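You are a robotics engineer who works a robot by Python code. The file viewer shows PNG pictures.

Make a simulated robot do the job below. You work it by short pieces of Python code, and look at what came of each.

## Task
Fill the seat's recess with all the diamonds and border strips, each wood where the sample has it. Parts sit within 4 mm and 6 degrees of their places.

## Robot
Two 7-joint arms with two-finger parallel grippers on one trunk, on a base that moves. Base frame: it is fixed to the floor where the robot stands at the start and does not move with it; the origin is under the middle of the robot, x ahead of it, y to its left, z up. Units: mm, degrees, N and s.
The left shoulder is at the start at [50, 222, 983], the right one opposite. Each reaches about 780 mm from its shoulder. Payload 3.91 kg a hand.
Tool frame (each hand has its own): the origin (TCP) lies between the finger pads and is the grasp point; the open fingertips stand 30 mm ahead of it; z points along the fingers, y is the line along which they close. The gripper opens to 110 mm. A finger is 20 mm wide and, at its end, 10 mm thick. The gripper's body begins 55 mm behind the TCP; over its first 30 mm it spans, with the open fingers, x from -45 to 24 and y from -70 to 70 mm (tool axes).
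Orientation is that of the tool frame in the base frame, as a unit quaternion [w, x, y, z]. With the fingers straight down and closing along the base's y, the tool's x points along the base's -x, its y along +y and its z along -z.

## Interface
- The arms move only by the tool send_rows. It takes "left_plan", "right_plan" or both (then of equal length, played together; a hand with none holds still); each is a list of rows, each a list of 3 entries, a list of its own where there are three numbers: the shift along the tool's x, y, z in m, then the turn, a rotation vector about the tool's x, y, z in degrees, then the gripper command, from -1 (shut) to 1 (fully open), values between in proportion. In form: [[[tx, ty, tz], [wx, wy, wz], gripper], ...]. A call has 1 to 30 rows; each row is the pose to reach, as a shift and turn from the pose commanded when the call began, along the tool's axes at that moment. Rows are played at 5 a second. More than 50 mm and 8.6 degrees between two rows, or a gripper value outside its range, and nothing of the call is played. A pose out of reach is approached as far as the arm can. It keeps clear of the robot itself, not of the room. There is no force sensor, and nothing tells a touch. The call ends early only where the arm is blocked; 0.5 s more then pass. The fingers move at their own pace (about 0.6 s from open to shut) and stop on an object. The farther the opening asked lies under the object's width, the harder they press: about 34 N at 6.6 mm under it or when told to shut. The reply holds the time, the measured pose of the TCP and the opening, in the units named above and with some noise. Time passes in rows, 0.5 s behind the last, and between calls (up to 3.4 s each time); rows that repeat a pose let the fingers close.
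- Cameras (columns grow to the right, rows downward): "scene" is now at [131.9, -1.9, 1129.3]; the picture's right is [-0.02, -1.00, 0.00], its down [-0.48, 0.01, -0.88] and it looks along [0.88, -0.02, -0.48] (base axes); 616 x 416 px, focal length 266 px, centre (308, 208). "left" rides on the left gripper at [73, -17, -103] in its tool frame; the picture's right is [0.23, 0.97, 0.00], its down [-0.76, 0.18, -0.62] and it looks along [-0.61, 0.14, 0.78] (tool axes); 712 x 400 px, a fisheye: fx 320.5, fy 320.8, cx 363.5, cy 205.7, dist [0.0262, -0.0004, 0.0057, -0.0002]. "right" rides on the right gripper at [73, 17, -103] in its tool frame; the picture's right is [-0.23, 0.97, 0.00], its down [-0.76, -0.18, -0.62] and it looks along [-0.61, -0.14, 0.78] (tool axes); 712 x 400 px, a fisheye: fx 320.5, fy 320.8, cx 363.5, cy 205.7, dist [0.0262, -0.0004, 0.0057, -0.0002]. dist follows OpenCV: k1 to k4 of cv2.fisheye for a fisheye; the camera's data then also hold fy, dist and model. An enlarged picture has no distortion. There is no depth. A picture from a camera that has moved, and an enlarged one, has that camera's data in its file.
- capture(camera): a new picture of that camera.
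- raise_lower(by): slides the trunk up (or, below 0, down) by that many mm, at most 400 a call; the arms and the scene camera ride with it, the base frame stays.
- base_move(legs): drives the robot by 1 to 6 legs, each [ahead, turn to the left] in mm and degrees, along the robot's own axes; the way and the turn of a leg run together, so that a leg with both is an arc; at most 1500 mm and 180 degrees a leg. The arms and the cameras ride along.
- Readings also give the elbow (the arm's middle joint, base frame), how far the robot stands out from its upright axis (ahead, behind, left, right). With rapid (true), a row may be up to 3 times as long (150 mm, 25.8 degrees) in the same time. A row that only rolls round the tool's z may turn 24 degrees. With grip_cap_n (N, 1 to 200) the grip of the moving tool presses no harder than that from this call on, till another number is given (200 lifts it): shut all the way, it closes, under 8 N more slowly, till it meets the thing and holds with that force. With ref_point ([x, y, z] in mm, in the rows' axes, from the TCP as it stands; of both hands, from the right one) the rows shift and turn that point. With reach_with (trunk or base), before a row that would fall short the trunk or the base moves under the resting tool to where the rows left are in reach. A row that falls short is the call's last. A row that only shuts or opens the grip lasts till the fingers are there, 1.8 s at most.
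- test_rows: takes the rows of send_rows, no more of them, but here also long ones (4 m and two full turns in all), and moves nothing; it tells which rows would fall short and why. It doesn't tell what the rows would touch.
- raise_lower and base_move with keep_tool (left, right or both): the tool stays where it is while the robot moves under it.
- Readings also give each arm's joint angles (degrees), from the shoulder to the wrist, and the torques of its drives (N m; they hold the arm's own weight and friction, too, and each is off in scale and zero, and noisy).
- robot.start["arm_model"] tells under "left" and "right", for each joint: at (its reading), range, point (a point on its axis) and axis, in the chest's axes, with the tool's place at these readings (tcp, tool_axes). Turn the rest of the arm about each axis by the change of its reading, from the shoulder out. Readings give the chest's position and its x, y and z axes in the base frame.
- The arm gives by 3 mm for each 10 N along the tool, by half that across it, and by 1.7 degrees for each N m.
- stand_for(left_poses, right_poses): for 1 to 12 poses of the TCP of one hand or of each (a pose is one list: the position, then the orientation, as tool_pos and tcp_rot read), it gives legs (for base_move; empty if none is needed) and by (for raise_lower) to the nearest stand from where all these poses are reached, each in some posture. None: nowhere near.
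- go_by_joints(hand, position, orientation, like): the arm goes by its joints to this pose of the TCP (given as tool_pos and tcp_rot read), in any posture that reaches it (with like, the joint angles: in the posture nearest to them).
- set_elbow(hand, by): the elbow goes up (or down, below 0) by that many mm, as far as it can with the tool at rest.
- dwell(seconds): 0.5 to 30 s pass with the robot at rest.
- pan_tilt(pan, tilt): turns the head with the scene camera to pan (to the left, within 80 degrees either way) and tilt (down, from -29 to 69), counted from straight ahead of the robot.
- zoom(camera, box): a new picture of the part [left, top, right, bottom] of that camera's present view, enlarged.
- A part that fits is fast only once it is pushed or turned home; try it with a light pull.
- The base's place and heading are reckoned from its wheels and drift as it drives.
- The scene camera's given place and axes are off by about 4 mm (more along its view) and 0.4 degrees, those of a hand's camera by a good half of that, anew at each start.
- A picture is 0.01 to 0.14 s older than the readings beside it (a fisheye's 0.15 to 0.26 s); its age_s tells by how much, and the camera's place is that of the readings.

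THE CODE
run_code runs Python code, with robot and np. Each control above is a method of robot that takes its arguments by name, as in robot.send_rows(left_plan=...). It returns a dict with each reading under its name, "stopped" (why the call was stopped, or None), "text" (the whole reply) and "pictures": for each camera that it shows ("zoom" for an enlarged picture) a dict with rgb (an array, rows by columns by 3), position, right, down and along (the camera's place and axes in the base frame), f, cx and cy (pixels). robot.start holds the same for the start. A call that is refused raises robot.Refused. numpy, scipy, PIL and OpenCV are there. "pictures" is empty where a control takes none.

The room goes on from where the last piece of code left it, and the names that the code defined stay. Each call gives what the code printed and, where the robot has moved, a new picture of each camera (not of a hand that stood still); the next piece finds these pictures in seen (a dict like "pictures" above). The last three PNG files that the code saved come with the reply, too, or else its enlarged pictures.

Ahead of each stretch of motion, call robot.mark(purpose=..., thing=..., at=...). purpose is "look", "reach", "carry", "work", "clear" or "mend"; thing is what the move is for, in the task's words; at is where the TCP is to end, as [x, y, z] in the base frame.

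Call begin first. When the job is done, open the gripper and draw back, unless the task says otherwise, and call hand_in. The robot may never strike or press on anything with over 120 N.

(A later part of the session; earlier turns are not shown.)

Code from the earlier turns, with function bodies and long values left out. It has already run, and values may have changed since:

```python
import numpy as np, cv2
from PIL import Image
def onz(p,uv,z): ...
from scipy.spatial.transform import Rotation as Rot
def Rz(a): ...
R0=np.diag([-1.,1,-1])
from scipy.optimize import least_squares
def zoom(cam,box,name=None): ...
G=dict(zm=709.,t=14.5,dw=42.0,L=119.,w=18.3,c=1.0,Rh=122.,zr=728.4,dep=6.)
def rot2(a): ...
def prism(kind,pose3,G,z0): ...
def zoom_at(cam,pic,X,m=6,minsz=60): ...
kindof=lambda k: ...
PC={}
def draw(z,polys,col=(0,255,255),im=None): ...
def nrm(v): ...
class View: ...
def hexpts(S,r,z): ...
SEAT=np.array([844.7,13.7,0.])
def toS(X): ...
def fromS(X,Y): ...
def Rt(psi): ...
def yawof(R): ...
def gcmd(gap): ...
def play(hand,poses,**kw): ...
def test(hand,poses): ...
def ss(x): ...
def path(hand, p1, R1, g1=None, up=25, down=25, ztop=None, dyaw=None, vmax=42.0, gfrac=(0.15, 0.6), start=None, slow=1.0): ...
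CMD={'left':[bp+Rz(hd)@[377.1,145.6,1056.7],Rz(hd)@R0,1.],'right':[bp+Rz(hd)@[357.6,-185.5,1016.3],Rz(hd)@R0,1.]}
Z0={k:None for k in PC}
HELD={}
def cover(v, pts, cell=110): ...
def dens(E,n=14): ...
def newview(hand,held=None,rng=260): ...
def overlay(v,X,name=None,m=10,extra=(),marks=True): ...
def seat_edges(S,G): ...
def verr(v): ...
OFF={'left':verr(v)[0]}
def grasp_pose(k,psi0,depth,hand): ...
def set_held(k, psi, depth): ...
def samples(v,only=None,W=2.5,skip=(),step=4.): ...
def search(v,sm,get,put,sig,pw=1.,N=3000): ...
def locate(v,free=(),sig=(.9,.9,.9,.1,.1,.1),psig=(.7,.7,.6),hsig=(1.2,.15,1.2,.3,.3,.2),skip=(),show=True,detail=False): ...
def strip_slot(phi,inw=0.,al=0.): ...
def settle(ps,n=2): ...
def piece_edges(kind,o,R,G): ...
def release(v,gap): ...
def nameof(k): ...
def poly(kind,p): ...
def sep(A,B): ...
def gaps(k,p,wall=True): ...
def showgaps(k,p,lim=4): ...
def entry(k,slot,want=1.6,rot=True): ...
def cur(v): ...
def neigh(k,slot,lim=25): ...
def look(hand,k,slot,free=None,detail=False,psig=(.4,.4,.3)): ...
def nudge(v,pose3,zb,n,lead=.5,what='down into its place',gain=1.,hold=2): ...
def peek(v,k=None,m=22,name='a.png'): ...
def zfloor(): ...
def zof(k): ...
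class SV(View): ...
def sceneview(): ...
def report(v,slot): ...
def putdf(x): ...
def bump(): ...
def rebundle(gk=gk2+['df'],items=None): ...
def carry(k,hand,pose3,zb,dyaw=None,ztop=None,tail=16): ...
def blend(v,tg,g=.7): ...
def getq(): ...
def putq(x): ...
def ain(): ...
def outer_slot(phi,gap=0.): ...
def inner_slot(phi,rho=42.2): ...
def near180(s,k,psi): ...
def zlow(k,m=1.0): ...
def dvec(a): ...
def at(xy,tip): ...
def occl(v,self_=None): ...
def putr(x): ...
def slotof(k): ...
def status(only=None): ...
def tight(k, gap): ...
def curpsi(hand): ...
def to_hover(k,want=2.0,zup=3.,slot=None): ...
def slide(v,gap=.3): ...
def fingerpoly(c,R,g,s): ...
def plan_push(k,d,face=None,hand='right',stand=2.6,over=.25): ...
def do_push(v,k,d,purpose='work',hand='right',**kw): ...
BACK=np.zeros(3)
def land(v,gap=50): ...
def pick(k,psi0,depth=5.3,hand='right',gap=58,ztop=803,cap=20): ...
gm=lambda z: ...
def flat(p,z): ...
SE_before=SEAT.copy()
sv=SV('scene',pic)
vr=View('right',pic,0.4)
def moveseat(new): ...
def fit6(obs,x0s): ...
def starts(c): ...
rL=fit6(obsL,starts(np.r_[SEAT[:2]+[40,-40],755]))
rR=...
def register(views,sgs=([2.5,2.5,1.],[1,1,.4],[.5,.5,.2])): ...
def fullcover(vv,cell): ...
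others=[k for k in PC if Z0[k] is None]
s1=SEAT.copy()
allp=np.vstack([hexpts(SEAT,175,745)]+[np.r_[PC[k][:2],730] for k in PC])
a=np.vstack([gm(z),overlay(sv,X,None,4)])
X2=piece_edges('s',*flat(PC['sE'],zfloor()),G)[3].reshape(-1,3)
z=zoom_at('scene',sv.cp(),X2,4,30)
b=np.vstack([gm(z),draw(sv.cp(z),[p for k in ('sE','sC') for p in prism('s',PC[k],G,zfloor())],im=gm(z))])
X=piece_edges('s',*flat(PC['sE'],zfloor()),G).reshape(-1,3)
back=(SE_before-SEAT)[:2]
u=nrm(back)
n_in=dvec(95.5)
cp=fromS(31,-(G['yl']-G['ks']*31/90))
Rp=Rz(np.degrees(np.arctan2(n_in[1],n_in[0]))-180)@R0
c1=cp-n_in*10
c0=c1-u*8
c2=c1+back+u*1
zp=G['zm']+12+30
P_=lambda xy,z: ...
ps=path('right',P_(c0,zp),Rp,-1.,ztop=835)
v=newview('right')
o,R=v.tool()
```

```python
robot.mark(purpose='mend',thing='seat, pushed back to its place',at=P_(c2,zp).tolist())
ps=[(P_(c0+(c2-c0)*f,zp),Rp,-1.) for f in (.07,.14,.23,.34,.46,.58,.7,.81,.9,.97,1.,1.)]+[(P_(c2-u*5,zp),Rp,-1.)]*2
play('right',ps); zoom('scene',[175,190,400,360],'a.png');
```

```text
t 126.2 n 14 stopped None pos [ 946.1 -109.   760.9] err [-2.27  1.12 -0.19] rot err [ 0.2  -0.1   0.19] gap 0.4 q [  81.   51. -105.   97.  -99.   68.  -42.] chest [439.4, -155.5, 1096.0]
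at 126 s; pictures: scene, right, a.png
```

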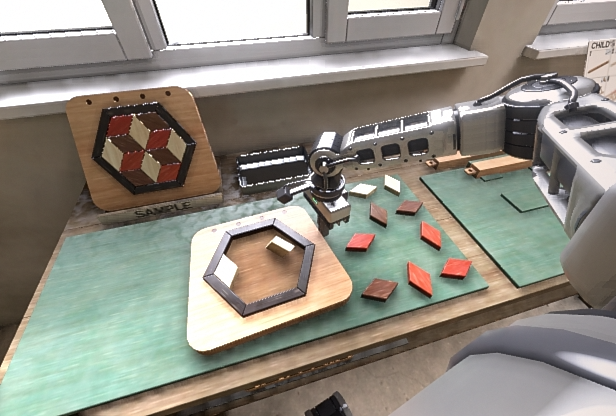

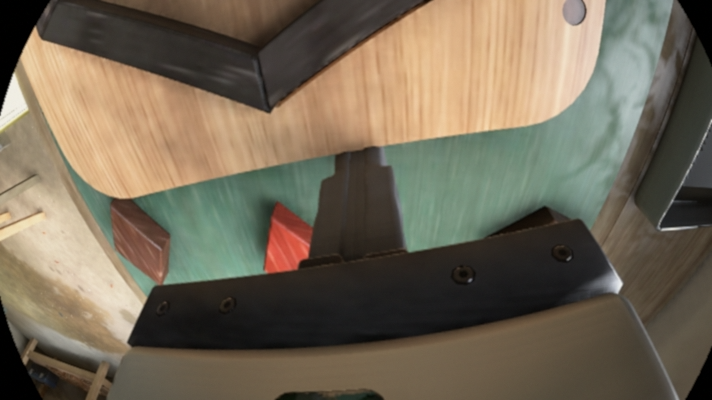

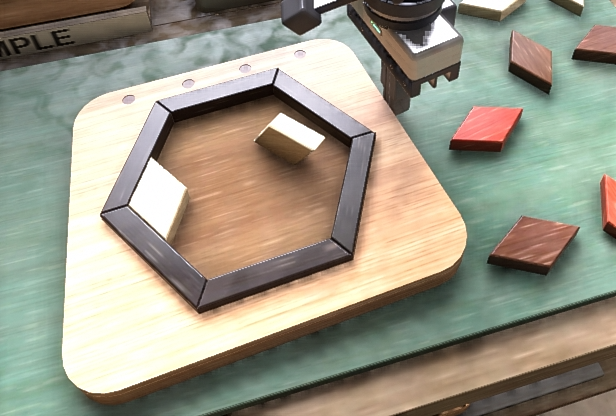

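```python
zz=zoom('scene',[175,190,400,360])
pic=robot.capture(camera='scene')['pictures']['scene']; sv=SV('scene',pic); sv.held=None; sv.cmd=[np.r_[SEAT[:2],750.],np.eye(3)]
Q=np.array([onz(sv.cp(zz),uv,zfloor()+G['t']-1)[:2] for uv in [(278,69),(375,132),(353,253),(200,306),(101,214),(158,99)]]); ang=[-30,-90,-150,150,90,30]
r=least_squares(lambda x:np.concatenate([x[:2]+rot2(x[2]+a)@[118.3,0]-q for a,q in zip(ang,Q)]),SEAT); print(r.x,r.fun)
So=SEAT.copy(); moveseat(r.x)
def carry6(p,So,Sn):
    o,R=flat(p,0); Rd=Rz(Sn[2]-So[2]); return np.r_[np.r_[Sn[:2],0]+Rd@(o-np.r_[So[:2],0]),Rot.from_matrix(Rd@R).as_rotvec(degrees=True)]
Q=np.array([onz(sv.cp(zz),uv,G['zm']+G['t']-1)[:2] for uv in [(450,140),(474,105),(522,108),(501,142)]]); print(np.linalg.norm(Q[2]-Q[0]),np.linalg.norm(Q[3]-Q[1]))
PC['R0']=np.r_[Q.mean(0),np.degrees(np.arctan2(*(Q[2]-Q[0])[::-1]))]; Z0['R0']=None
PC['L1']=carry6(PC['L1'],So,SEAT); PC['L1'][2]=zfloor()+G['dw']/2
PC['sE']=strip_slot(300,1.8,0)
fullcover(sv,50); others=[k for k in PC if Z0[k] is None and k not in ('R0','B0','L2')]
search(sv,samples(sv,others),lambda:sv.d,lambda x:setattr(sv,'d',np.array(x)),[.8,.8,.8,.1,.1,.1]); print(sv.d)
register([sv]); print('seat off its first place',SEAT-SE_before)
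def stand6(x):   # standing diamond: x,y, heading of the face normal
    a=np.radians(x[2]); n=np.array([np.cos(a),np.sin(a),0]); t=np.array([-np.sin(a),np.cos(a),0]); ex=t*np.cos(np.pi/6)+[0,0,.5]
    return np.r_[x[0],x[1],zfloor()+G['dw']/2,Rot.from_matrix(np.c_[ex,np.cross(n,ex),n]).as_rotvec(degrees=True)]
o,R=flat(PC['L1'],0); XS=np.r_[o[:2],np.degrees(np.arctan2(R[1,2],R[0,2]))]; print(R,flat(stand6(XS),0)[1])
def putS(x): XS[:]=x; PC['L1']=stand6(x)
putS(XS.copy())
for sg in ([2.5,2.5,2],[1,1,1],[.5,.5,.5]):
    print(search(sv,samples(sv,['L1'],W=3.5),lambda:XS.copy(),putS,sg),XS, search(sv,samples(sv,['R0'],W=3.5),lambda:PC['R0'],lambda x:PC.__setitem__('R0',np.array(x)),sg),PC['R0'])
ins=[k for k in PC if Z0[k]=='in']; locate(sv,free=ins,psig=(.7,.7,.4),skip=('B0','L2')); status()
overlay(sv,hexpts(SEAT,122,745),'a.png',3); peek(sv,'L1',8,'b.png'); peek(sv,'R0',8,'c.png')
```

```text
[847.35  10.15  27.63] [ 2.61 -1.68  2.03 -0.61 -0.99 -0.04 -1.85  0.87 -0.05  0.64 -1.75  0.83]
80.79954881817122 46.935390366829466
[-0.26  0.05  0.59 -0.03  0.01 -0.08]
scene [846.68  10.57  27.63] 0.28
seat off its first place [6.91 2.14 4.59]
[[-0.38  0.23 -0.9 ]
 [-0.78  0.45  0.44]
 [ 0.51  0.86  0.01]] [[-0.38  0.22 -0.9 ]
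 [-0.78  0.45  0.44]
 [ 0.5   0.87 -0.  ]]
0.313202571731486 [885.54 -23.65 154.09] 0.2482009738607904 [ 935.8  -195.66  -55.9 ]
0.3134160427337874 [885.48 -23.7  154.2 ] 0.2426851423860968 [ 935.73 -195.66  -55.91]
0.3141360871850407 [885.47 -23.66 154.2 ] 0.24203705953203752 [ 935.7  -195.61  -55.93]
view d [-0.43 -0.34 -0.23 -0.06  0.   -0.08] sd [0.14 0.15 0.06 0.01 0.01 0.01] tool-cmd [-30.94  24.38   0.  ] [0. 0. 0.] {'view': 0.28, 'sA': 0.23, 'sB': 0.25, 'sC': 0.29, 'sD': 0.39, 'sE': 0.33, 'sF': 0.36, 'L0': 0.32}
 moved sA [ 0.4   0.05 -0.01]
 moved sB [-0.22  0.2  -0.11]
 moved sC [-1.11  0.42 -0.16]
 moved sD [ 0.18 -0.4   0.25]
 moved sE [-0.73  0.51  0.09]
 moved sF [-0.6   0.58  0.45]
 moved L0 [ 0.15  0.06 -0.56]
sA [-0.01 -0.47] -0.01 {'sB': 0.33, 'sD': 0.33, 'L0': -0.34, 'w1': 0.91, 'w2': 0.4, 'w3': 0.48}
sB [-0.    0.19] -0.11 {'sA': 0.33, 'sC': 0.16, 'w2': 0.36, 'w3': -0.12, 'w4': 0.62}
sC [-0.48  0.83] -0.16 {'sB': 0.16, 'sE': 0.22, 'w3': 0.07, 'w4': 0.32, 'w5': 1.39}
sD [-0.49 -0.29] 0.25 {'sA': 0.33, 'sF': -0.01, 'L0': -0.44, 'w0': 0.89, 'w1': 0.24, 'w2': 0.59}
sE [-1.31  2.35] 0.09 {'sC': 0.22, 'sF': 0.19, 'w0': 1.83, 'w4': 1.84, 'w5': 2.59}
sF [-0.36  0.77] 0.45 {'sD': -0.01, 'sE': 0.19, 'w0': -0.11, 'w1': 0.17, 'w5': 1.17}
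L0 [-0.  -0.4] -0.45 {'sA': -0.34, 'sD': -0.44}
at 126 s; pictures: a.png, b.png, c.png
```

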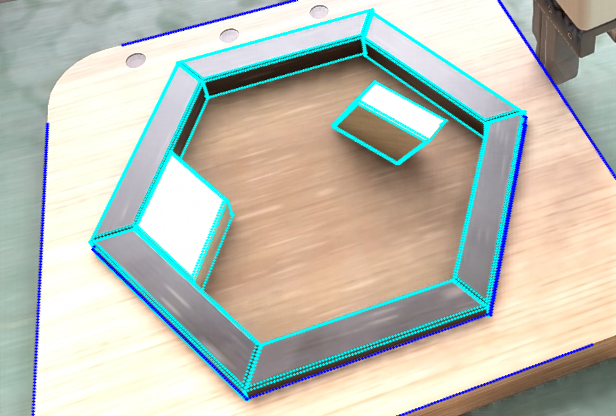

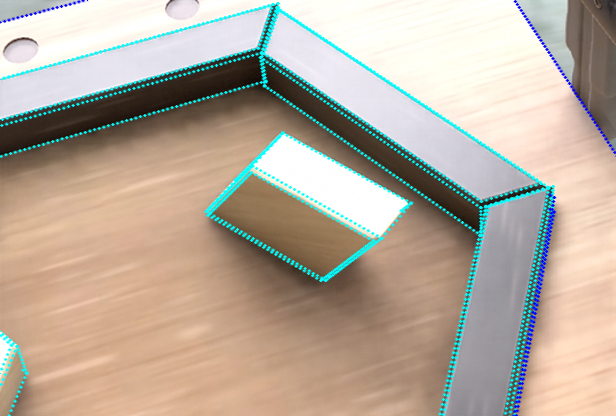

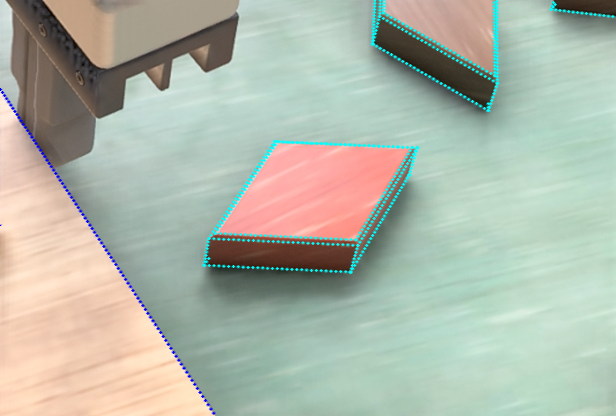

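```python
a=XS[2]; n2=rot2(a)[:,0]; t2=rot2(a+90)[:,0]
gc_=XS[:2]+n2*G['t']/2+t2*4; Rg=Rz(a-90)@R0; pg=np.r_[gc_,zfloor()+31+30]-OFF['right']
ps=path('right',pg,Rg,gcmd(40),ztop=828,gfrac=(.25,.7)); ps+=[ps[-1]]*2
print(len(ps),yawof(Rg),test('right',ps))
robot.mark(purpose='mend',thing='light diamond standing on its side',at=pg.tolist()); play('right',ps)
v=newview('right'); locate(v,skip=('L1',)); peek(v,'L1',25)
```

```text
21 64.19978312391254 every row is in reach
t 130.6 n 21 stopped None pos [875.3 -24.6 796.6] err [-2.55  0.14 -1.3 ] rot err [-0.19 -0.12 -0.19] gap 40.0 q [  86.   37. -105.  100.  -97.   73. -144.] chest [439.9, -155.1, 1094.8]
view d [-0.09 -0.41  0.62  0.11 -0.03 -0.16] sd [0.06 0.1  0.03 0.03 0.01 0.01] tool-cmd [-0.61 -0.5  -0.51] [-0.28 -0.15 -0.18] {'view': 0.39}
at 131 s; pictures: scene, right, a.png
```

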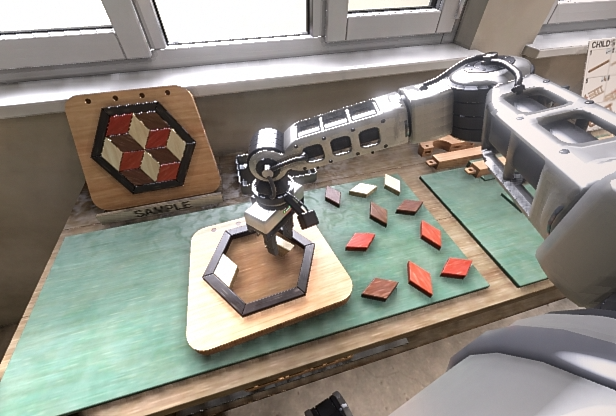

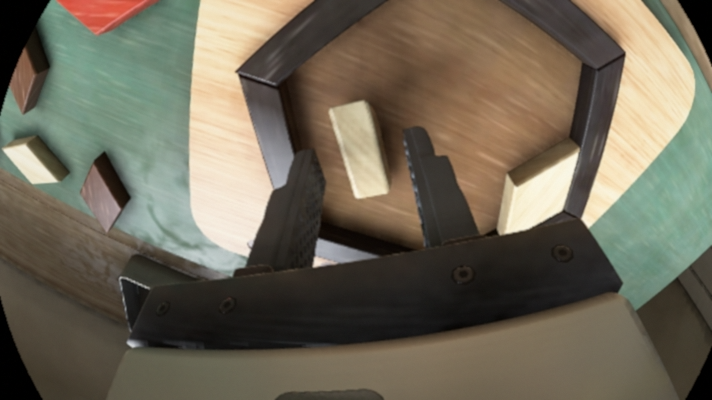

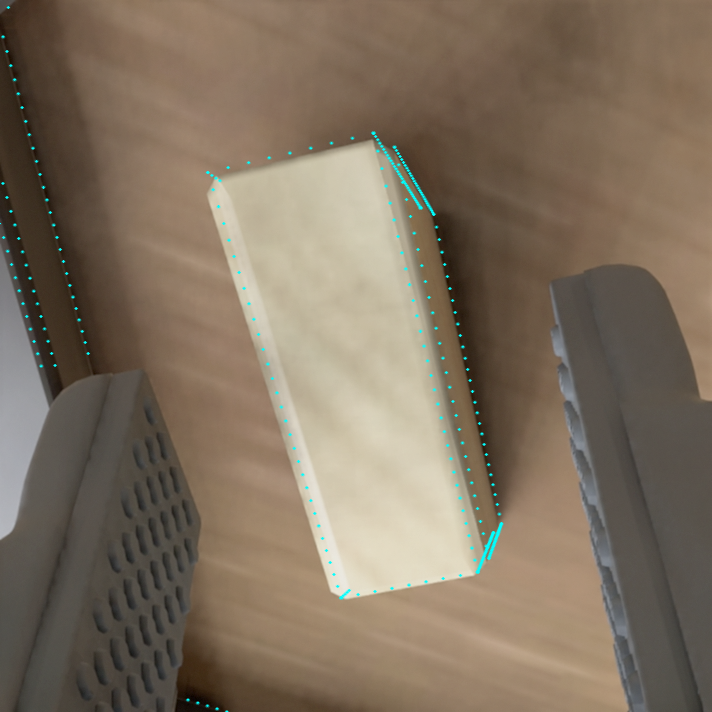

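```python
e,_=verr(v); pc,Rc,_=CMD['right']; zf0=G['zr']-G['dep']; otool=pc+e
robot.mark(purpose='mend',thing='light diamond, pinched',at=pc.tolist())
r=play('right',[(pc,Rc,-1.)],grip_cap_n=12); assert 14<r['right_finger_gap']<19
tx=(Rc.T@np.r_[XS[:2]-otool[:2],0])[0]; piv=np.array([tx,-7.4,otool[2]-zf0]); print(piv)   # middle of the lower back edge plane, level with the centre of mass
f2=dvec(240); land_c=outer_slot(-90)[:2]+dvec(90)*10
# the centre of mass lies half a width beyond the pivot edge once the part is flat
pw=np.r_[land_c-f2*(G['dw']/2+.5),zf0+.8]; R1=Rt(-30); ax=np.cross([0,0,1],np.r_[f2,0])
p_start=otool+Rc@piv; ps=[(pc+[0,0,4],Rc,-1.)]; N=11; dy=(yawof(R1)-yawof(Rc)+180)%360-180; print(dy)
for j in range(1,N+6):
    f=min(1,j/N); tl=35*np.clip((j-N+3)/8,0,1); R=Rot.from_rotvec(ax*np.radians(tl)).as_matrix()@Rz(dy*f)@Rc
    q=p_start+(pw-p_start)*ss(f); q[2]=pw[2]+4.5*(1-np.clip((j-N-1)/4,0,1)); ps.append((q-R@piv-e,R,-1.))
ps+=[ps[-1]]; print(max(np.linalg.norm(Rot.from_matrix(a[1].T@b[1]).as_rotvec(degrees=True)) for a,b in zip(ps,ps[1:])),test('right',ps))
robot.mark(purpose='mend',thing='light diamond, leaned over beside its corner',at=ps[-1][0].tolist()); play('right',ps)
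zoom('scene',[195,205,335,325],'a.png');
```

```text
t 132.7 n 1 stopped None pos [875.4 -24.6 796.6] err [-2.45  0.14 -1.3 ] rot err [-0.19 -0.12 -0.19] gap 16.3 q [  86.   37. -105.  100.  -97.   73. -144.] chest [439.9, -155.1, 1094.8]
[-5.01 -7.4  62.4 ]
-66.56727547603847
7.4662126792362065 every row is in reach
t 136.7 n 18 stopped None pos [869.3 -51.1 791.7] err [-1.89  2.21  0.04] rot err [ 0.06 -0.08 -0.06] gap 16.3 q [  71.   62. -100.  119. -119.   37.  -77.] chest [438.2, -156.0, 1098.0]
at 137 s; pictures: scene, right, a.png
```

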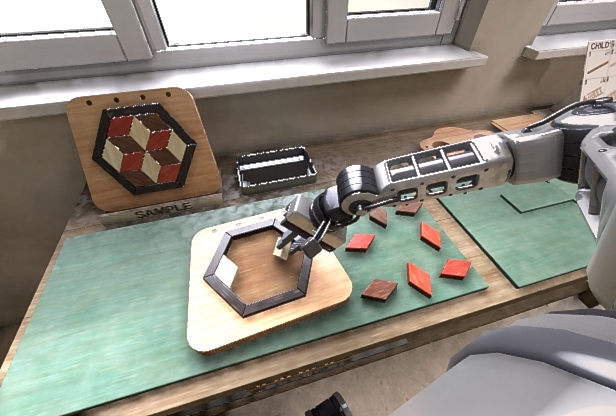

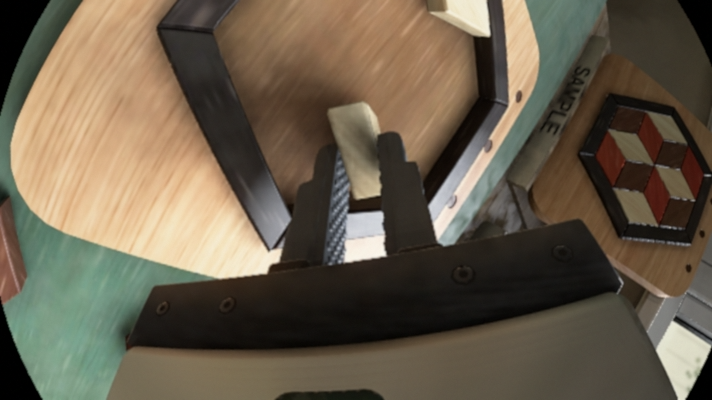

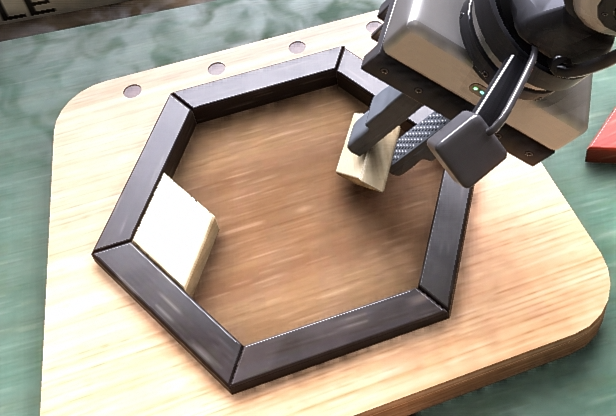

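```python
pc,Rc,_=CMD['right']; g=gcmd(32); zt=Rc[:,2]
ps=[(pc,Rc,g)]+[(pc-zt*d,Rc,g) for d in (3,7,11,16)]; p1=ps[-1][0]
p2=np.r_[land_c+dvec(90)*8,zfloor()+G['t']+14+30]-OFF['right']
ps+=[(p1+(p2-p1)*ss(f)+[0,0,3*np.sin(np.pi*f)],Rot.from_rotvec(ax*np.radians(35*(1-f))).as_matrix()@R1,g+(gcmd(66)-g)*f) for f in (.2,.4,.6,.8,1.)]
print([round(p[2]+(R@[0,-s*(gp_:=(gg+1)*27.5+11),30])[2]-zfloor(),1) for p,R,gg in ps for s in (1,)])
robot.mark(purpose='mend',thing='light diamond, let down flat',at=p2.tolist()); play('right',settle(ps,2))
```

```text
[np.float64(16.0), np.float64(18.5), np.float64(21.7), np.float64(25.0), np.float64(29.1), np.float64(29.4), np.float64(29.2), np.float64(28.9), np.float64(29.3), np.float64(31.5)]
t 140.0 n 12 stopped None pos [873.3 -37.9 795.2] err [-0.33  1.34 -1.88] rot err [-0.22  0.23 -0.15] gap 66.5 q [  84.   39. -104.  103.  -98.   74.  -77.] chest [439.1, -155.8, 1095.0]
at 140 s; pictures: scene, right
```

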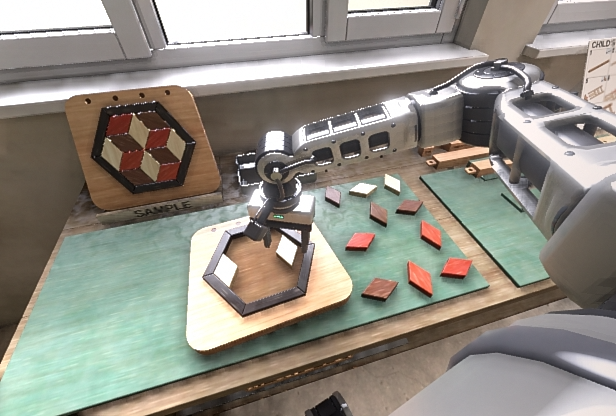

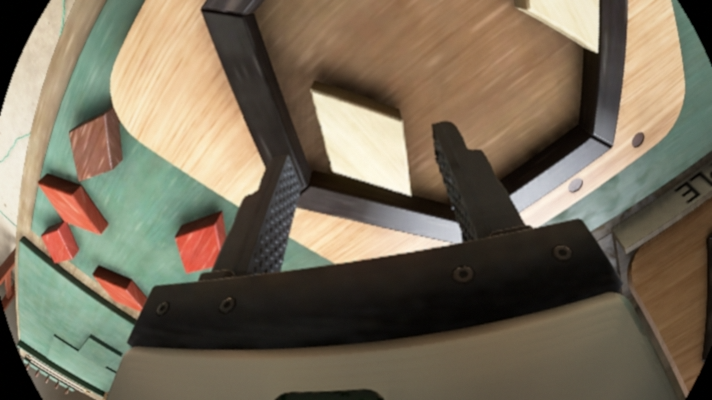

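```python
Z0['L1']='in'; bump()
pic=robot.capture(camera='right')['pictures']['right']; vt=View('right',pic,66)
Q=np.array([onz(vt.cp(),uv,zfloor()+G['t']-1)[:2] for uv in [(312,90),(401,118),(412,196),(331,172)]]); print(np.linalg.norm(Q[2]-Q[0]))
PC['L1']=np.r_[Q.mean(0),np.degrees(np.arctan2(*(Q[2]-Q[0])[::-1]))]
v=newview('right'); locate(v,free=['L1','sE','sC','sF'],psig=(1,1,.8),detail=True); status(); peek(v,'L1',45)
d=(outer_slot(-90)-PC['L1'])[:2]; print(rot2(-SEAT[2])@d,plan_push('L1',d))
```

```text
81.64667381396468
view d [-0.01 -0.93  0.48  0.13 -0.14 -0.16] sd [0.14 0.14 0.05 0.04 0.02 0.01] tool-cmd [-0.77  1.67 -1.57] [-0.33  0.28 -0.15] {'view': 0.37, 'L1': 0.47, 'sE': 0.48, 'sC': 0.45, 'sF': 0.45}
sB.1.0:4|0.31  sB.2.2:1|0.01  sB.2.1:1|-0.25  sC.0.1:20|-0.02  sC.2.0:22|0.06  sC.2.2:23|-0.28  sC.2.1:23|0.07  sC.3.0:4|-0.00  sD.0.0:20|0.19  sD.2.0:17|0.13  sD.2.2:11|0.15  sD.2.1:11|-0.24  sD.3.1:1|-0.11  sD.3.0:4|-0.26  sD.3.3:2|0.04  sE.0.0:22|-0.08  sE.2.0:19|-0.11  sE.2.2:12|-0.04  sE.2.1:22|-0.06  sE.3.0:1|0.00  sF.0.0:11|-0.03  sF.1.0:4|-0.00  sF.2.0:9|-0.01  sF.2.2:13|-0.09  sF.2.1:9|0.03  L0.3.0:4|-0.17  L0.3.2:11|0.06  L0.3.1:10|0.25  L1.0.1:11|0.02  L1.0.0:10|-0.18  L1.1.0:8|0.32  L1.1.2:11|-0.01  L1.1.1:11|-0.22  L1.2.1:11|-0.02  L1.2.0:10|0.22  L1.3.1:11|-0.08  L1.1.3:2|0.27  L1.2.3:2|0.02  B3.0.0:10|0.25  B3.0.2:4|-0.26  B3.0.1:10|0.07  B3.1.0:10|-0.03  B3.2.1:10|-0.06  B3.2.0:2|0.11  B3.3.0:8|-0.18  B3.3.2:9|-0.06  B3.3.1:5|-0.12  B3.1.3:2|-0.01  B3.3.3:2|-0.00  R0.1.0:1|-0.00  R0.1.2:2|-0.17  R0.1.1:1|-0.26  R0.2.0:3|0.34  R0.2.2:11|-0.09  R0.2.1:10|-0.09  R0.3.1:8|-0.27  R0.3.3:2|-0.26  seat.12.0:9|0.03  seat.13.0:2|0.22  seat.14.0:4|0.02  seat.15.0:12|0.05
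 moved L1 [-1.05 -0.16 -0.  ]
 moved sE [ 0.1  -0.34 -0.06]
 moved sC [ 0.18 -0.04 -0.07]
 moved sF [ 0.51 -0.18  0.24]
sA [-0.01 -0.47] -0.01 {'sB': 0.33, 'sD': 0.33, 'L0': -0.34, 'w1': 0.91, 'w2': 0.4, 'w3': 0.48}
sB [-0.    0.19] -0.11 {'sA': 0.33, 'sC': 0.29, 'w2': 0.36, 'w3': -0.12, 'w4': 0.62}
sC [-0.34  0.71] -0.22 {'sB': 0.29, 'sE': 0.02, 'w3': 0.23, 'w4': 0.21, 'w5': 1.19}
sD [-0.49 -0.29] 0.25 {'sA': 0.33, 'sF': 0.35, 'L0': -0.44, 'w0': 0.89, 'w1': 0.24, 'w2': 0.59}
sE [-1.37  2.  ] 0.03 {'sC': 0.02, 'sF': 0.45, 'w0': 1.87, 'w4': 1.52, 'w5': 2.39}
sF [0.01 0.38] 0.69 {'sD': 0.35, 'sE': 0.45, 'w0': -0.72, 'w1': 0.41, 'w5': 0.57}
L0 [-0.  -0.4] -0.45 {'sA': -0.34, 'sD': -0.44}
L1 [ 3.91 17.16] -3.57 {}
[ -3.91 -17.16] (np.float64(-27.715503258196346), 0, np.float64(86.0), array([868.96, -56.32]), array([868.69, -58.91]), array([873.25, -76.16]), np.float64(5.966173035787449), np.True_, np.float64(20.738869834606152))
at 140 s; pictures: a.png
```

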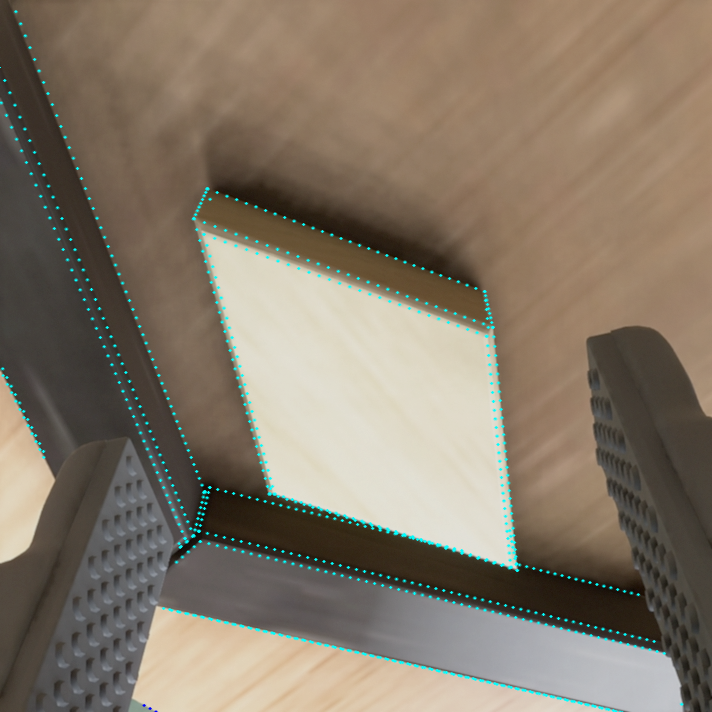

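```python
def do_push(v,k,d,purpose='work',hand='right',**kw):
    o=plan_push(k,d,**kw); _,i,g,c0,c1,c2,cl,flatc,ang=o; print('push',d,'gap',g,'clear %.1f'%cl,'flat',flatc,'off normal %.0f'%ang)
    e,_=verr(v); R=CMD[hand][1]; zt=zfloor()+G['t']; at=lambda xy,tip:np.r_[xy,tip+30]-e; gc=gcmd(g); s0=CMD[hand][0][:2]+e[:2]; z0=max(zt+4,CMD[hand][0][2]+e[2]-30)
    n=max(2,int(np.ceil(np.linalg.norm(c0-s0)/14))); ps=[(at(s0+(c0-s0)*ss((j+1)/n),z0+(zt+4-z0)*(j+1)/n),R,gc) for j in range(n)]
    m=1+int(np.ceil(np.linalg.norm(d)/4))
    ps+=[(at(c0,zt),R,gc),(at(c0,zt-5),R,gc),(at(c1,zt-5),R,gc)]+[(at(c1+(c2-c1)*np.sin(np.pi/2*(j+1)/m),zt-5),R,gc) for j in range(m)]
    robot.mark(purpose=purpose,thing=nameof(k)+', pushed home',at=ps[-1][0].tolist()); play(hand,settle(ps,2))
    PC[k][:2]+=d-nrm(d)*.4; PC[k][2]+=((slotof(k)[2]-PC[k][2]+90)%180-90)*.8; bump(); BACK[:]=np.r_[nrm(c0-c1)*4,0]
def after(k,extra=(),psig=(.7,.7,.6)):
    v=newview('right'); nb=[j for j in neigh(k,PC[k],6) if j[0]!='s']+list(extra); locate(v,free=[k]+nb,psig=psig); status([k]+nb); peek(v,k,35); return v
do_push(v,'L1',d,'mend')
PC['sE']=strip_slot(300,.8,0); v=after('L1',['sE','sC'])
```

```text
push [  4.5  -17.01] gap 86.0 clear 6.0 flat True off normal 21
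t 142.7 n 13 stopped None pos [871.9 -75.5 778.1] err [-2.12  2.33 -0.25] rot err [-0.11  0.12 -0.15] gap 86.7 q [  82.   46. -106.  108. -102.   72.  -78.] chest [439.1, -155.7, 1095.0]
view d [ 0.11 -0.23  0.81 -0.05 -0.12 -0.  ] sd [0.1  0.1  0.03 0.03 0.02 0.01] tool-cmd [-0.88  1.71 -1.11] [-0.17  0.11 -0.11] {'view': 0.38, 'L1': 0.42, 'sE': 0.55, 'sC': 0.39}
 moved L1 [-1.98  0.26  0.48]
 moved sE [-0.86  0.26  0.45]
 moved sC [ 0.    0.15 -0.04]
sC [-0.27  0.84] -0.26 {'sB': 0.19, 'sE': 0.4, 'L1': 0.11, 'w3': 0.32, 'w4': 0.32, 'w5': 1.25}
sE [-1.04  1.32] 0.45 {'sC': 0.4, 'sF': 0.75, 'L1': 0.31, 'w0': 1.7, 'w4': 0.95, 'w5': 1.2}
L1 [-1.55  1.54] -0.24 {'sC': 0.11, 'sE': 0.31}
at 143 s; pictures: scene, right, a.png
```

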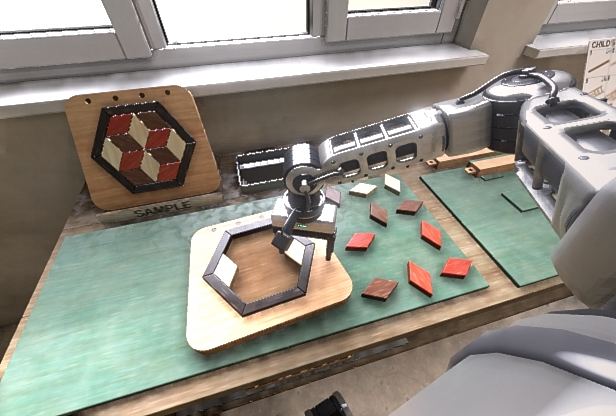

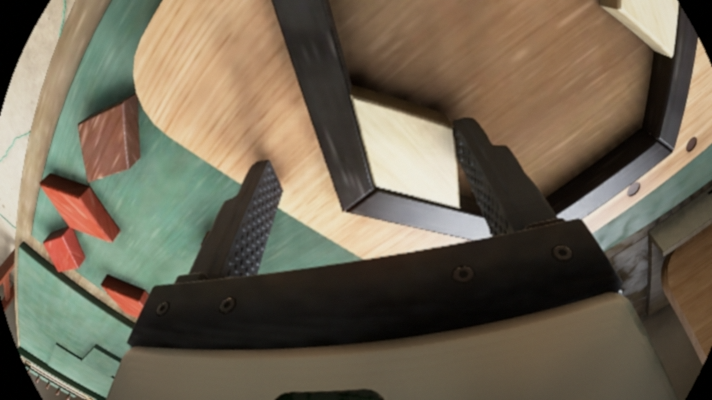

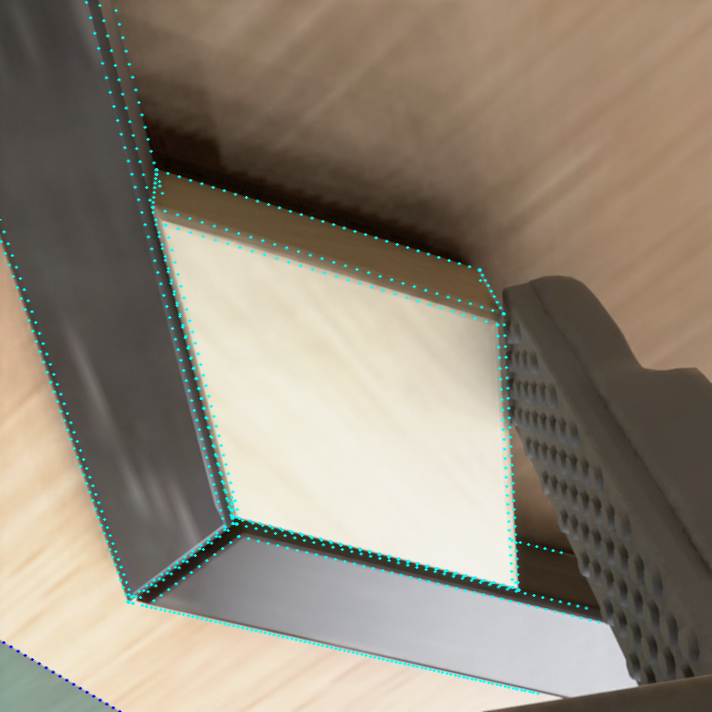

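```python
pc,Rc,g=CMD['right']; dd=np.r_[dvec(330)*2.8+dvec(240)*.6,0]
robot.mark(purpose='mend',thing='light diamond, pushed home',at=(pc+dd).tolist())
play('right',settle([(pc+dd*.5,Rc,g),(pc+dd,Rc,g)],2))
PC['L1'][:2]+=dvec(330)*1.2; PC['sE']=strip_slot(300,.7,0); v=after('L1',['sE','sC'])
```

```text
t 143.6 n 4 stopped None pos [875.5 -76.3 778. ] err [-1.3   2.25 -0.35] rot err [0.   0.23 0.08] gap 87.3 q [  82.   46. -106.  108. -102.   72.  -78.] chest [439.0, -155.6, 1095.0]
view d [-0.16 -0.46 -0.25 -0.07 -0.1  -0.05] sd [0.1  0.1  0.03 0.03 0.02 0.01] tool-cmd [-1.99  1.8  -0.83] [0.01 0.23 0.05] {'view': 0.38, 'L1': 0.41, 'sE': 0.48, 'sC': 0.42}
 moved L1 [ 0.12 -0.13 -0.1 ]
 moved sE [ 0.29 -0.02  0.25]
 moved sC [-0.57 -0.27  0.07]
sC [-0.89  0.87] -0.19 {'sB': -0.1, 'sE': 1.89, 'L1': 0.22, 'w3': -0.33, 'w4': 0.11, 'w5': 1.62}
sE [-0.1   0.46] 0.25 {'sC': 1.89, 'sF': 1.09, 'L1': 0.25, 'w0': 0.69, 'w4': 0.75, 'w5': 0.19}
L1 [-0.47  0.76] -0.33 {'sC': 0.22, 'sE': 0.25}
at 144 s; pictures: scene, a.png
```

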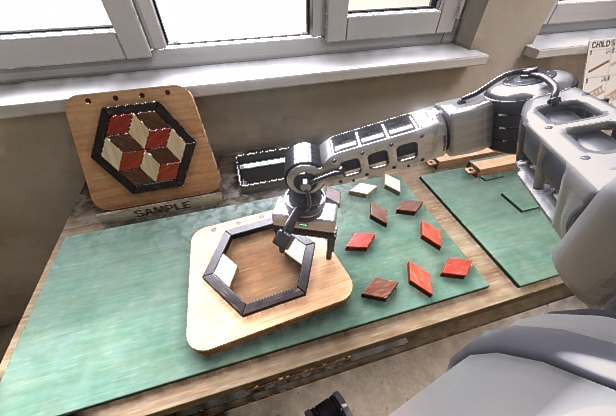

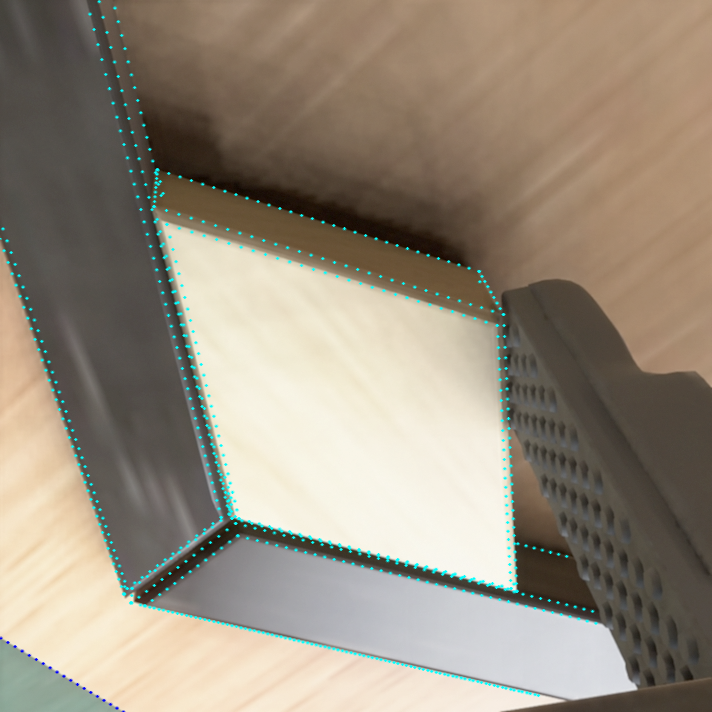

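```python
OB={(k,'mat'):PC[k].copy() for k in PC}; ITEMS=[]
def pick(k,psi0,depth=6.,hand='right',gap=58,ztop=815,cap=20):
    p,R,psi=grasp_pose(k,psi0,depth,hand); p0,Rc,g=CMD[hand]; ps=[]
    if BACK.any(): ps=[(p0+BACK,Rc,g),(p0+BACK+[0,0,1],Rc,g),(p0+BACK+[0,0,9],Rc,g)]
    ps+=path(hand,p,R,gcmd(gap),ztop=ztop,start=ps[-1] if ps else None,gfrac=(.3,.7)); ps+=[ps[-1],(p,R,-1.)]; BACK[:]=0
    t=test(hand,ps); assert t=='every row is in reach',t
    robot.mark(purpose='reach',thing=nameof(k),at=p.tolist())
    r=play(hand,ps,grip_cap_n=cap); P0=PC[k].copy(); set_held(k,psi,depth)
    v=newview(hand,k); locate(v,hsig=(1.,.12,1.,.12,.12,.2)); print('part now',*cur(v),'was',P0,'mat %.2f'%G['zm'])
    assert 39.5<r[hand+'_finger_gap']<41.5 and 37<HELD[k][2]<42.8
    return v
def survey(psig=(.5,.5,.4),name='b.png'):
    sv=sceneview(); sv.rng=260; mat=[k for k in PC if Z0[k]!='in']; s0=SEAT.copy()
    locate(sv,free=[k for k in PC if Z0[k]=='in'],skip=mat,psig=psig,show=False); print('scene d',sv.d); status()
    z=zoom_at('scene',sv.cp(),hexpts(SEAT,122,745),3); Image.fromarray(z['rgb']).save(name); return sv
BACK[:]=np.r_[dvec(75)*4.5,0]
OFF['right']=np.array([-1.,.2,-.9])
v=pick('R0',-53.5); peek(v,m=8); sv=survey()
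```

```text
t 147.4 n 13 stopped None pos [ 935.4 -194.7  756.2] err [-1.3   1.11 -2.67] rot err [0.   0.   0.05] gap 40.3 q [  79.   67. -106.  108. -103.   66.  -74.] chest [439.1, -155.9, 1097.7]
view d [ 0.05 -0.03  0.95 -0.02  0.03  0.02] sd [0.16 0.15 0.07 0.05 0.03 0.02] tool-cmd [-1.45  0.97 -1.93] [ 0.07 -0.05 -0.04] {'view': 0.39, 'R0': 0.43}
 held [ -0.63   0.03  39.04   0.01  -0.03 -29.93] sd [0.11 0.05 0.25 0.11 0.11 0.1 ]
part now [ 935.87 -195.04  -55.9 ] 717.8999382534296 was [ 935.7  -195.61  -55.93] mat 717.79
scene d [ 0.17  0.05 -0.26 -0.03 -0.05 -0.01]
sA [-0.04 -0.75] -0.45 {'sB': 0.24, 'sD': 0.34, 'L0': -0.6, 'w1': 1.32, 'w2': 0.16, 'w3': 0.28}
sB [-0.06  0.22] -0.14 {'sA': 0.24, 'sC': 0.7, 'w2': 0.32, 'w3': -0.21, 'w4': 0.6}
sC [-0.31  0.49] 0.13 {'sB': 0.7, 'sE': 0.8, 'L1': -0.16, 'w3': 0.13, 'w4': 0.13, 'w5': 1.12}
sD [-0.38 -0.13] 0.01 {'sA': 0.34, 'sF': 0.01, 'L0': -0.12, 'w0': 0.87, 'w1': 0.29, 'w2': 0.42}
sE [-0.49 -0.02] 0.15 {'sC': 0.8, 'sF': 1.84, 'L1': 0.51, 'w0': 1.04, 'w4': 0.17, 'w5': 0.07}
sF [-0.26  0.76] 0.41 {'sD': 0.01, 'sE': 1.84, 'w0': -0.16, 'w1': 0.12, 'w5': 1.13}
L0 [ 0.06 -0.38] -0.53 {'sA': -0.6, 'sD': -0.12}
L1 [-0.42  0.5 ] 0.18 {'sC': -0.16, 'sE': 0.51}
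at 147 s; pictures: scene, right, a.png, b.png
```

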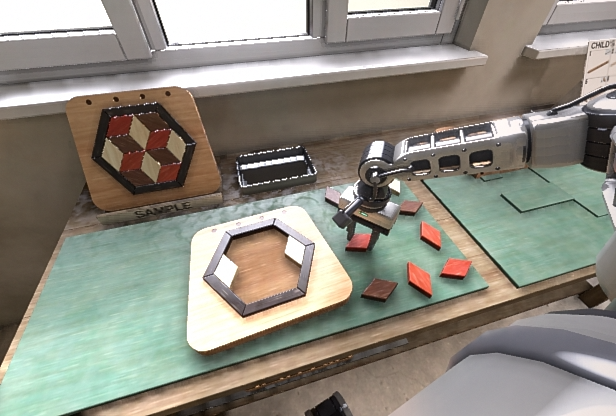

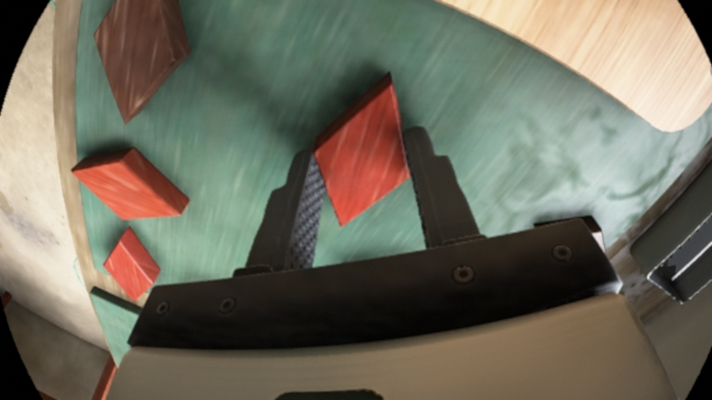

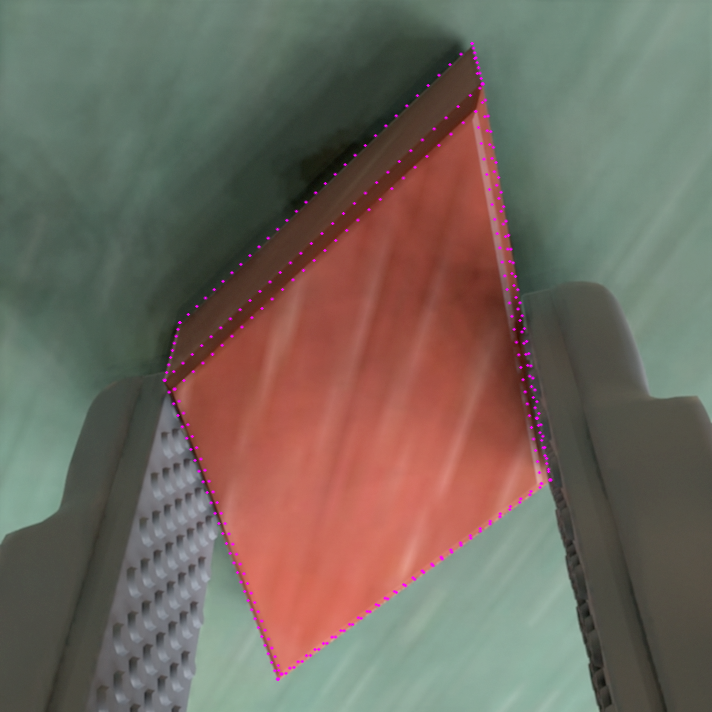

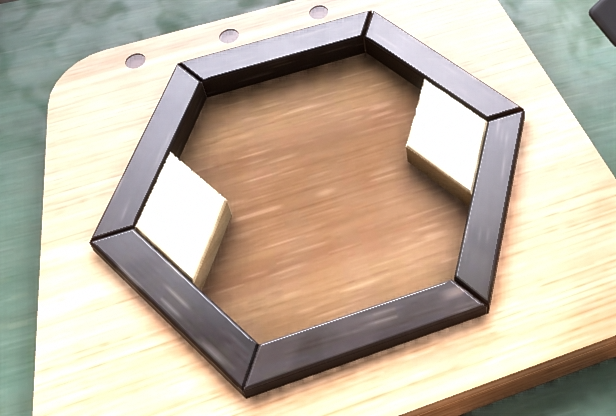

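```python
OFF['right']=np.array([-1.3,1.1,-1.2])
def to_hover(k,want=2.0,zup=4.,slot=None,psi=None):
    slot=near180(slotof(k) if slot is None else slot,k,curpsi('right') if psi is None else psi); ent,cl=entry(k,slot,want,rot=False); print('entry',rot2(-SEAT[2])@(ent-slot)[:2],cl)
    r=carry(k,'right',ent,zfloor()+G['t']+zup); assert r['right_finger_gap']>39
    v=look('right',k,ent,free=[]); return v,ent
v,ent=to_hover('R0',1.7)
if min(gaps('R0',cur(v)[0]).values())>0:
    nudge(v,blend(v,ent,.5),zlow('R0',1.),4)
    v=look('right','R0',ent,psig=(.3,.3,.2))
peek(v,m=30)
```

```text
entry [-2.29 -2.11] 1.7
t 150.9 n 17 stopped None pos [885.2  71.7 795.4] err [-0.23  3.43 -0.62] rot err [-0.11  0.12 -0.19] gap 40.2 q [  83.   19. -101.   77.  -94.   76.  -83.] chest [439.7, -155.8, 1095.7]
view d [-0.18 -0.03  0.43  0.04 -0.04 -0.06] sd [0.09 0.11 0.07 0.03 0.02 0.02] tool-cmd [-0.81  3.37 -1.59] [-0.2   0.22 -0.21] {'view': 0.42, 'R0': 0.43}
 held [ -0.66   0.09  38.69   0.02  -0.05 -30.07] sd [0.11 0.05 0.18 0.14 0.14 0.08]
part vs slot (part axes) [-0.86  2.05] angle -0.36 bottom above floor 20.13 tilt [0.18 0.22]
gaps {'sD': 0.24, 'sF': 0.27, 'L0': 0.91}
t 152.2 n 6 stopped None pos [885.8  69.4 783.1] err [ 0.71  2.36 -1.27] rot err [-0.11  0.12  0.09] gap 40.2 q [  82.   19. -101.   77.  -94.   75.  -84.] chest [439.7, -155.8, 1095.7]
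view d [-1.07  0.02 -0.56  0.06 -0.    0.03] sd [0.13 0.15 0.07 0.03 0.03 0.03] tool-cmd [-0.76  1.9  -0.88] [-0.09  0.15  0.09] {'view': 0.43, 'sD': 0.39, 'sF': 0.49, 'L0': 0.44, 'R0': 0.42}
 moved sD [-0.   -0.08  0.03]
 moved sF [-0.05 -0.03  0.04]
 moved L0 [0.14 0.13 0.2 ]
 held [ -0.79   0.02  38.83  -0.    -0.05 -30.01] sd [0.1  0.05 0.18 0.14 0.14 0.08]
part vs slot (part axes) [ 0.49 -0.29] angle 0.19 bottom above floor 9.06 tilt [0.1  0.09]
gaps {'sD': 3.08, 'sF': 1.66, 'L0': 2.26}
at 152 s; pictures: scene, right, a.png
```

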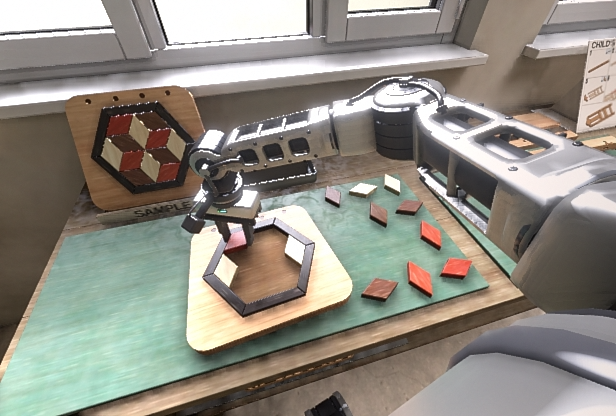

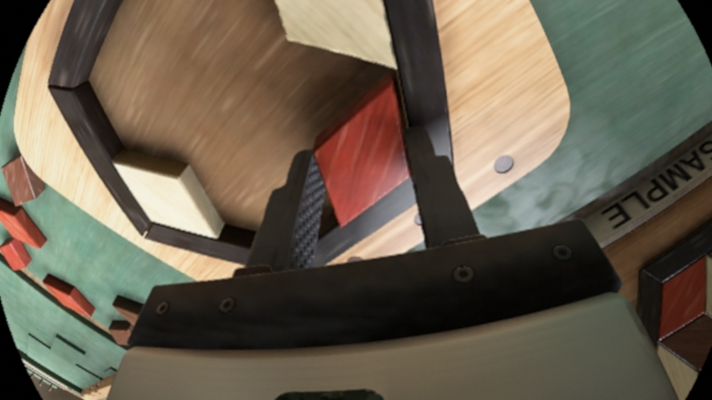

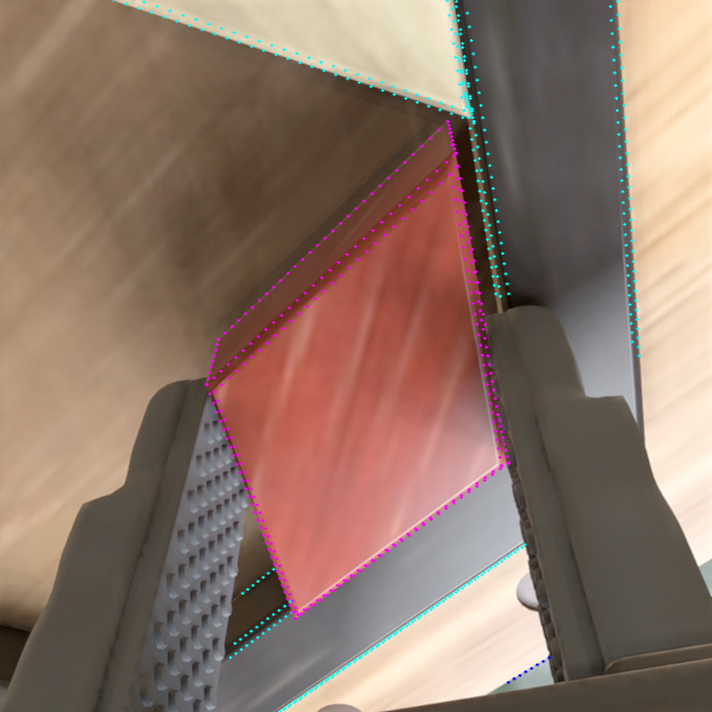

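```python
def slide(v,gap=.6,n=2):
    k=v.held; tg=near180(tight(k,gap),k,curpsi('right')); nudge(v,tg,zlow(k,.8),n,lead=1,what='into its corner')
    return look('right',k,tg,free=[])
v=slide(v,.6); peek(v,m=30)
```

```text
t 153.1 n 4 stopped None pos [884.4  70.7 782.1] err [-0.42  1.23 -1.36] rot err [-0.11  0.12  0.27] gap 40.2 q [  82.   19. -101.   76.  -94.   75.  -84.] chest [439.7, -155.8, 1095.7]
view d [-0.48  0.07  0.01  0.   -0.04 -0.01] sd [0.09 0.1  0.06 0.03 0.02 0.02] tool-cmd [-0.45  0.6  -0.57] [-0.07  0.14  0.22] {'view': 0.42, 'R0': 0.4}
 held [ -0.75   0.02  38.75   0.01  -0.04 -30.  ] sd [0.1  0.04 0.19 0.14 0.14 0.07]
part vs slot (part axes) [ 0.87 -1.04] angle 0.14 bottom above floor 8.54 tilt [0.1  0.07]
gaps {'sD': 1.94, 'sF': 1.1, 'L0': 1.65}
at 153 s; pictures: scene, a.png
```

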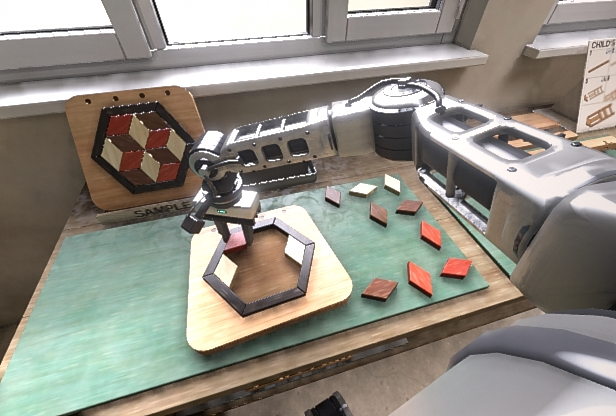

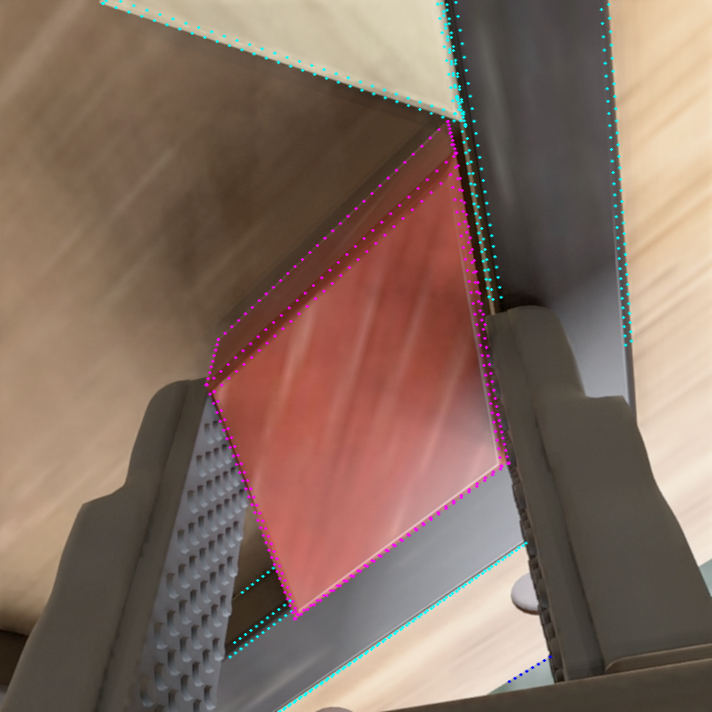

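```python
def land(v,gap=50):
    k=v.held; c0=cur(v)[0]; release(v,gap); bump(); BACK[:]=0; v2=after(k,psig=(.8,.8,.6)); print('landed',rot2(-SEAT[2])@(PC[k]-c0)[:2],'tool jump',verr(v2)[0]-verr(v)[0],verr(v2)[1]-verr(v)[1]); return v2
v=slide(v,.55,1); gg=gaps('R0',cur(v)[0],False)
if min(gg.values())>.3 and max(gg['sD'],gg['sF'])<1.: v=land(v)
else: peek(v,m=30)
```

```text
t 153.8 n 3 stopped None pos [884.5  70.4 781.5] err [-0.07 -0.42 -1.65] rot err [ 0.    0.11 -0.04] gap 40.2 q [  82.   18. -101.   76.  -94.   75.  -83.] chest [439.7, -155.8, 1095.7]
view d [-0.73  0.14 -0.41 -0.04 -0.03 -0.04] sd [0.09 0.1  0.06 0.03 0.03 0.02] tool-cmd [-0.16  0.39 -0.91] [-0.05  0.07 -0.2 ] {'view': 0.43, 'R0': 0.39}
 held [ -0.54   0.16  38.61   0.08  -0.06 -30.16] sd [0.11 0.05 0.19 0.14 0.14 0.08]
part vs slot (part axes) [ 0.08 -0.07] angle -0.58 bottom above floor 8.03 tilt [0.02 0.14]
gaps {'sD': 0.29, 'sF': 0.45, 'L0': 0.85}
at 154 s; pictures: scene, a.png
```

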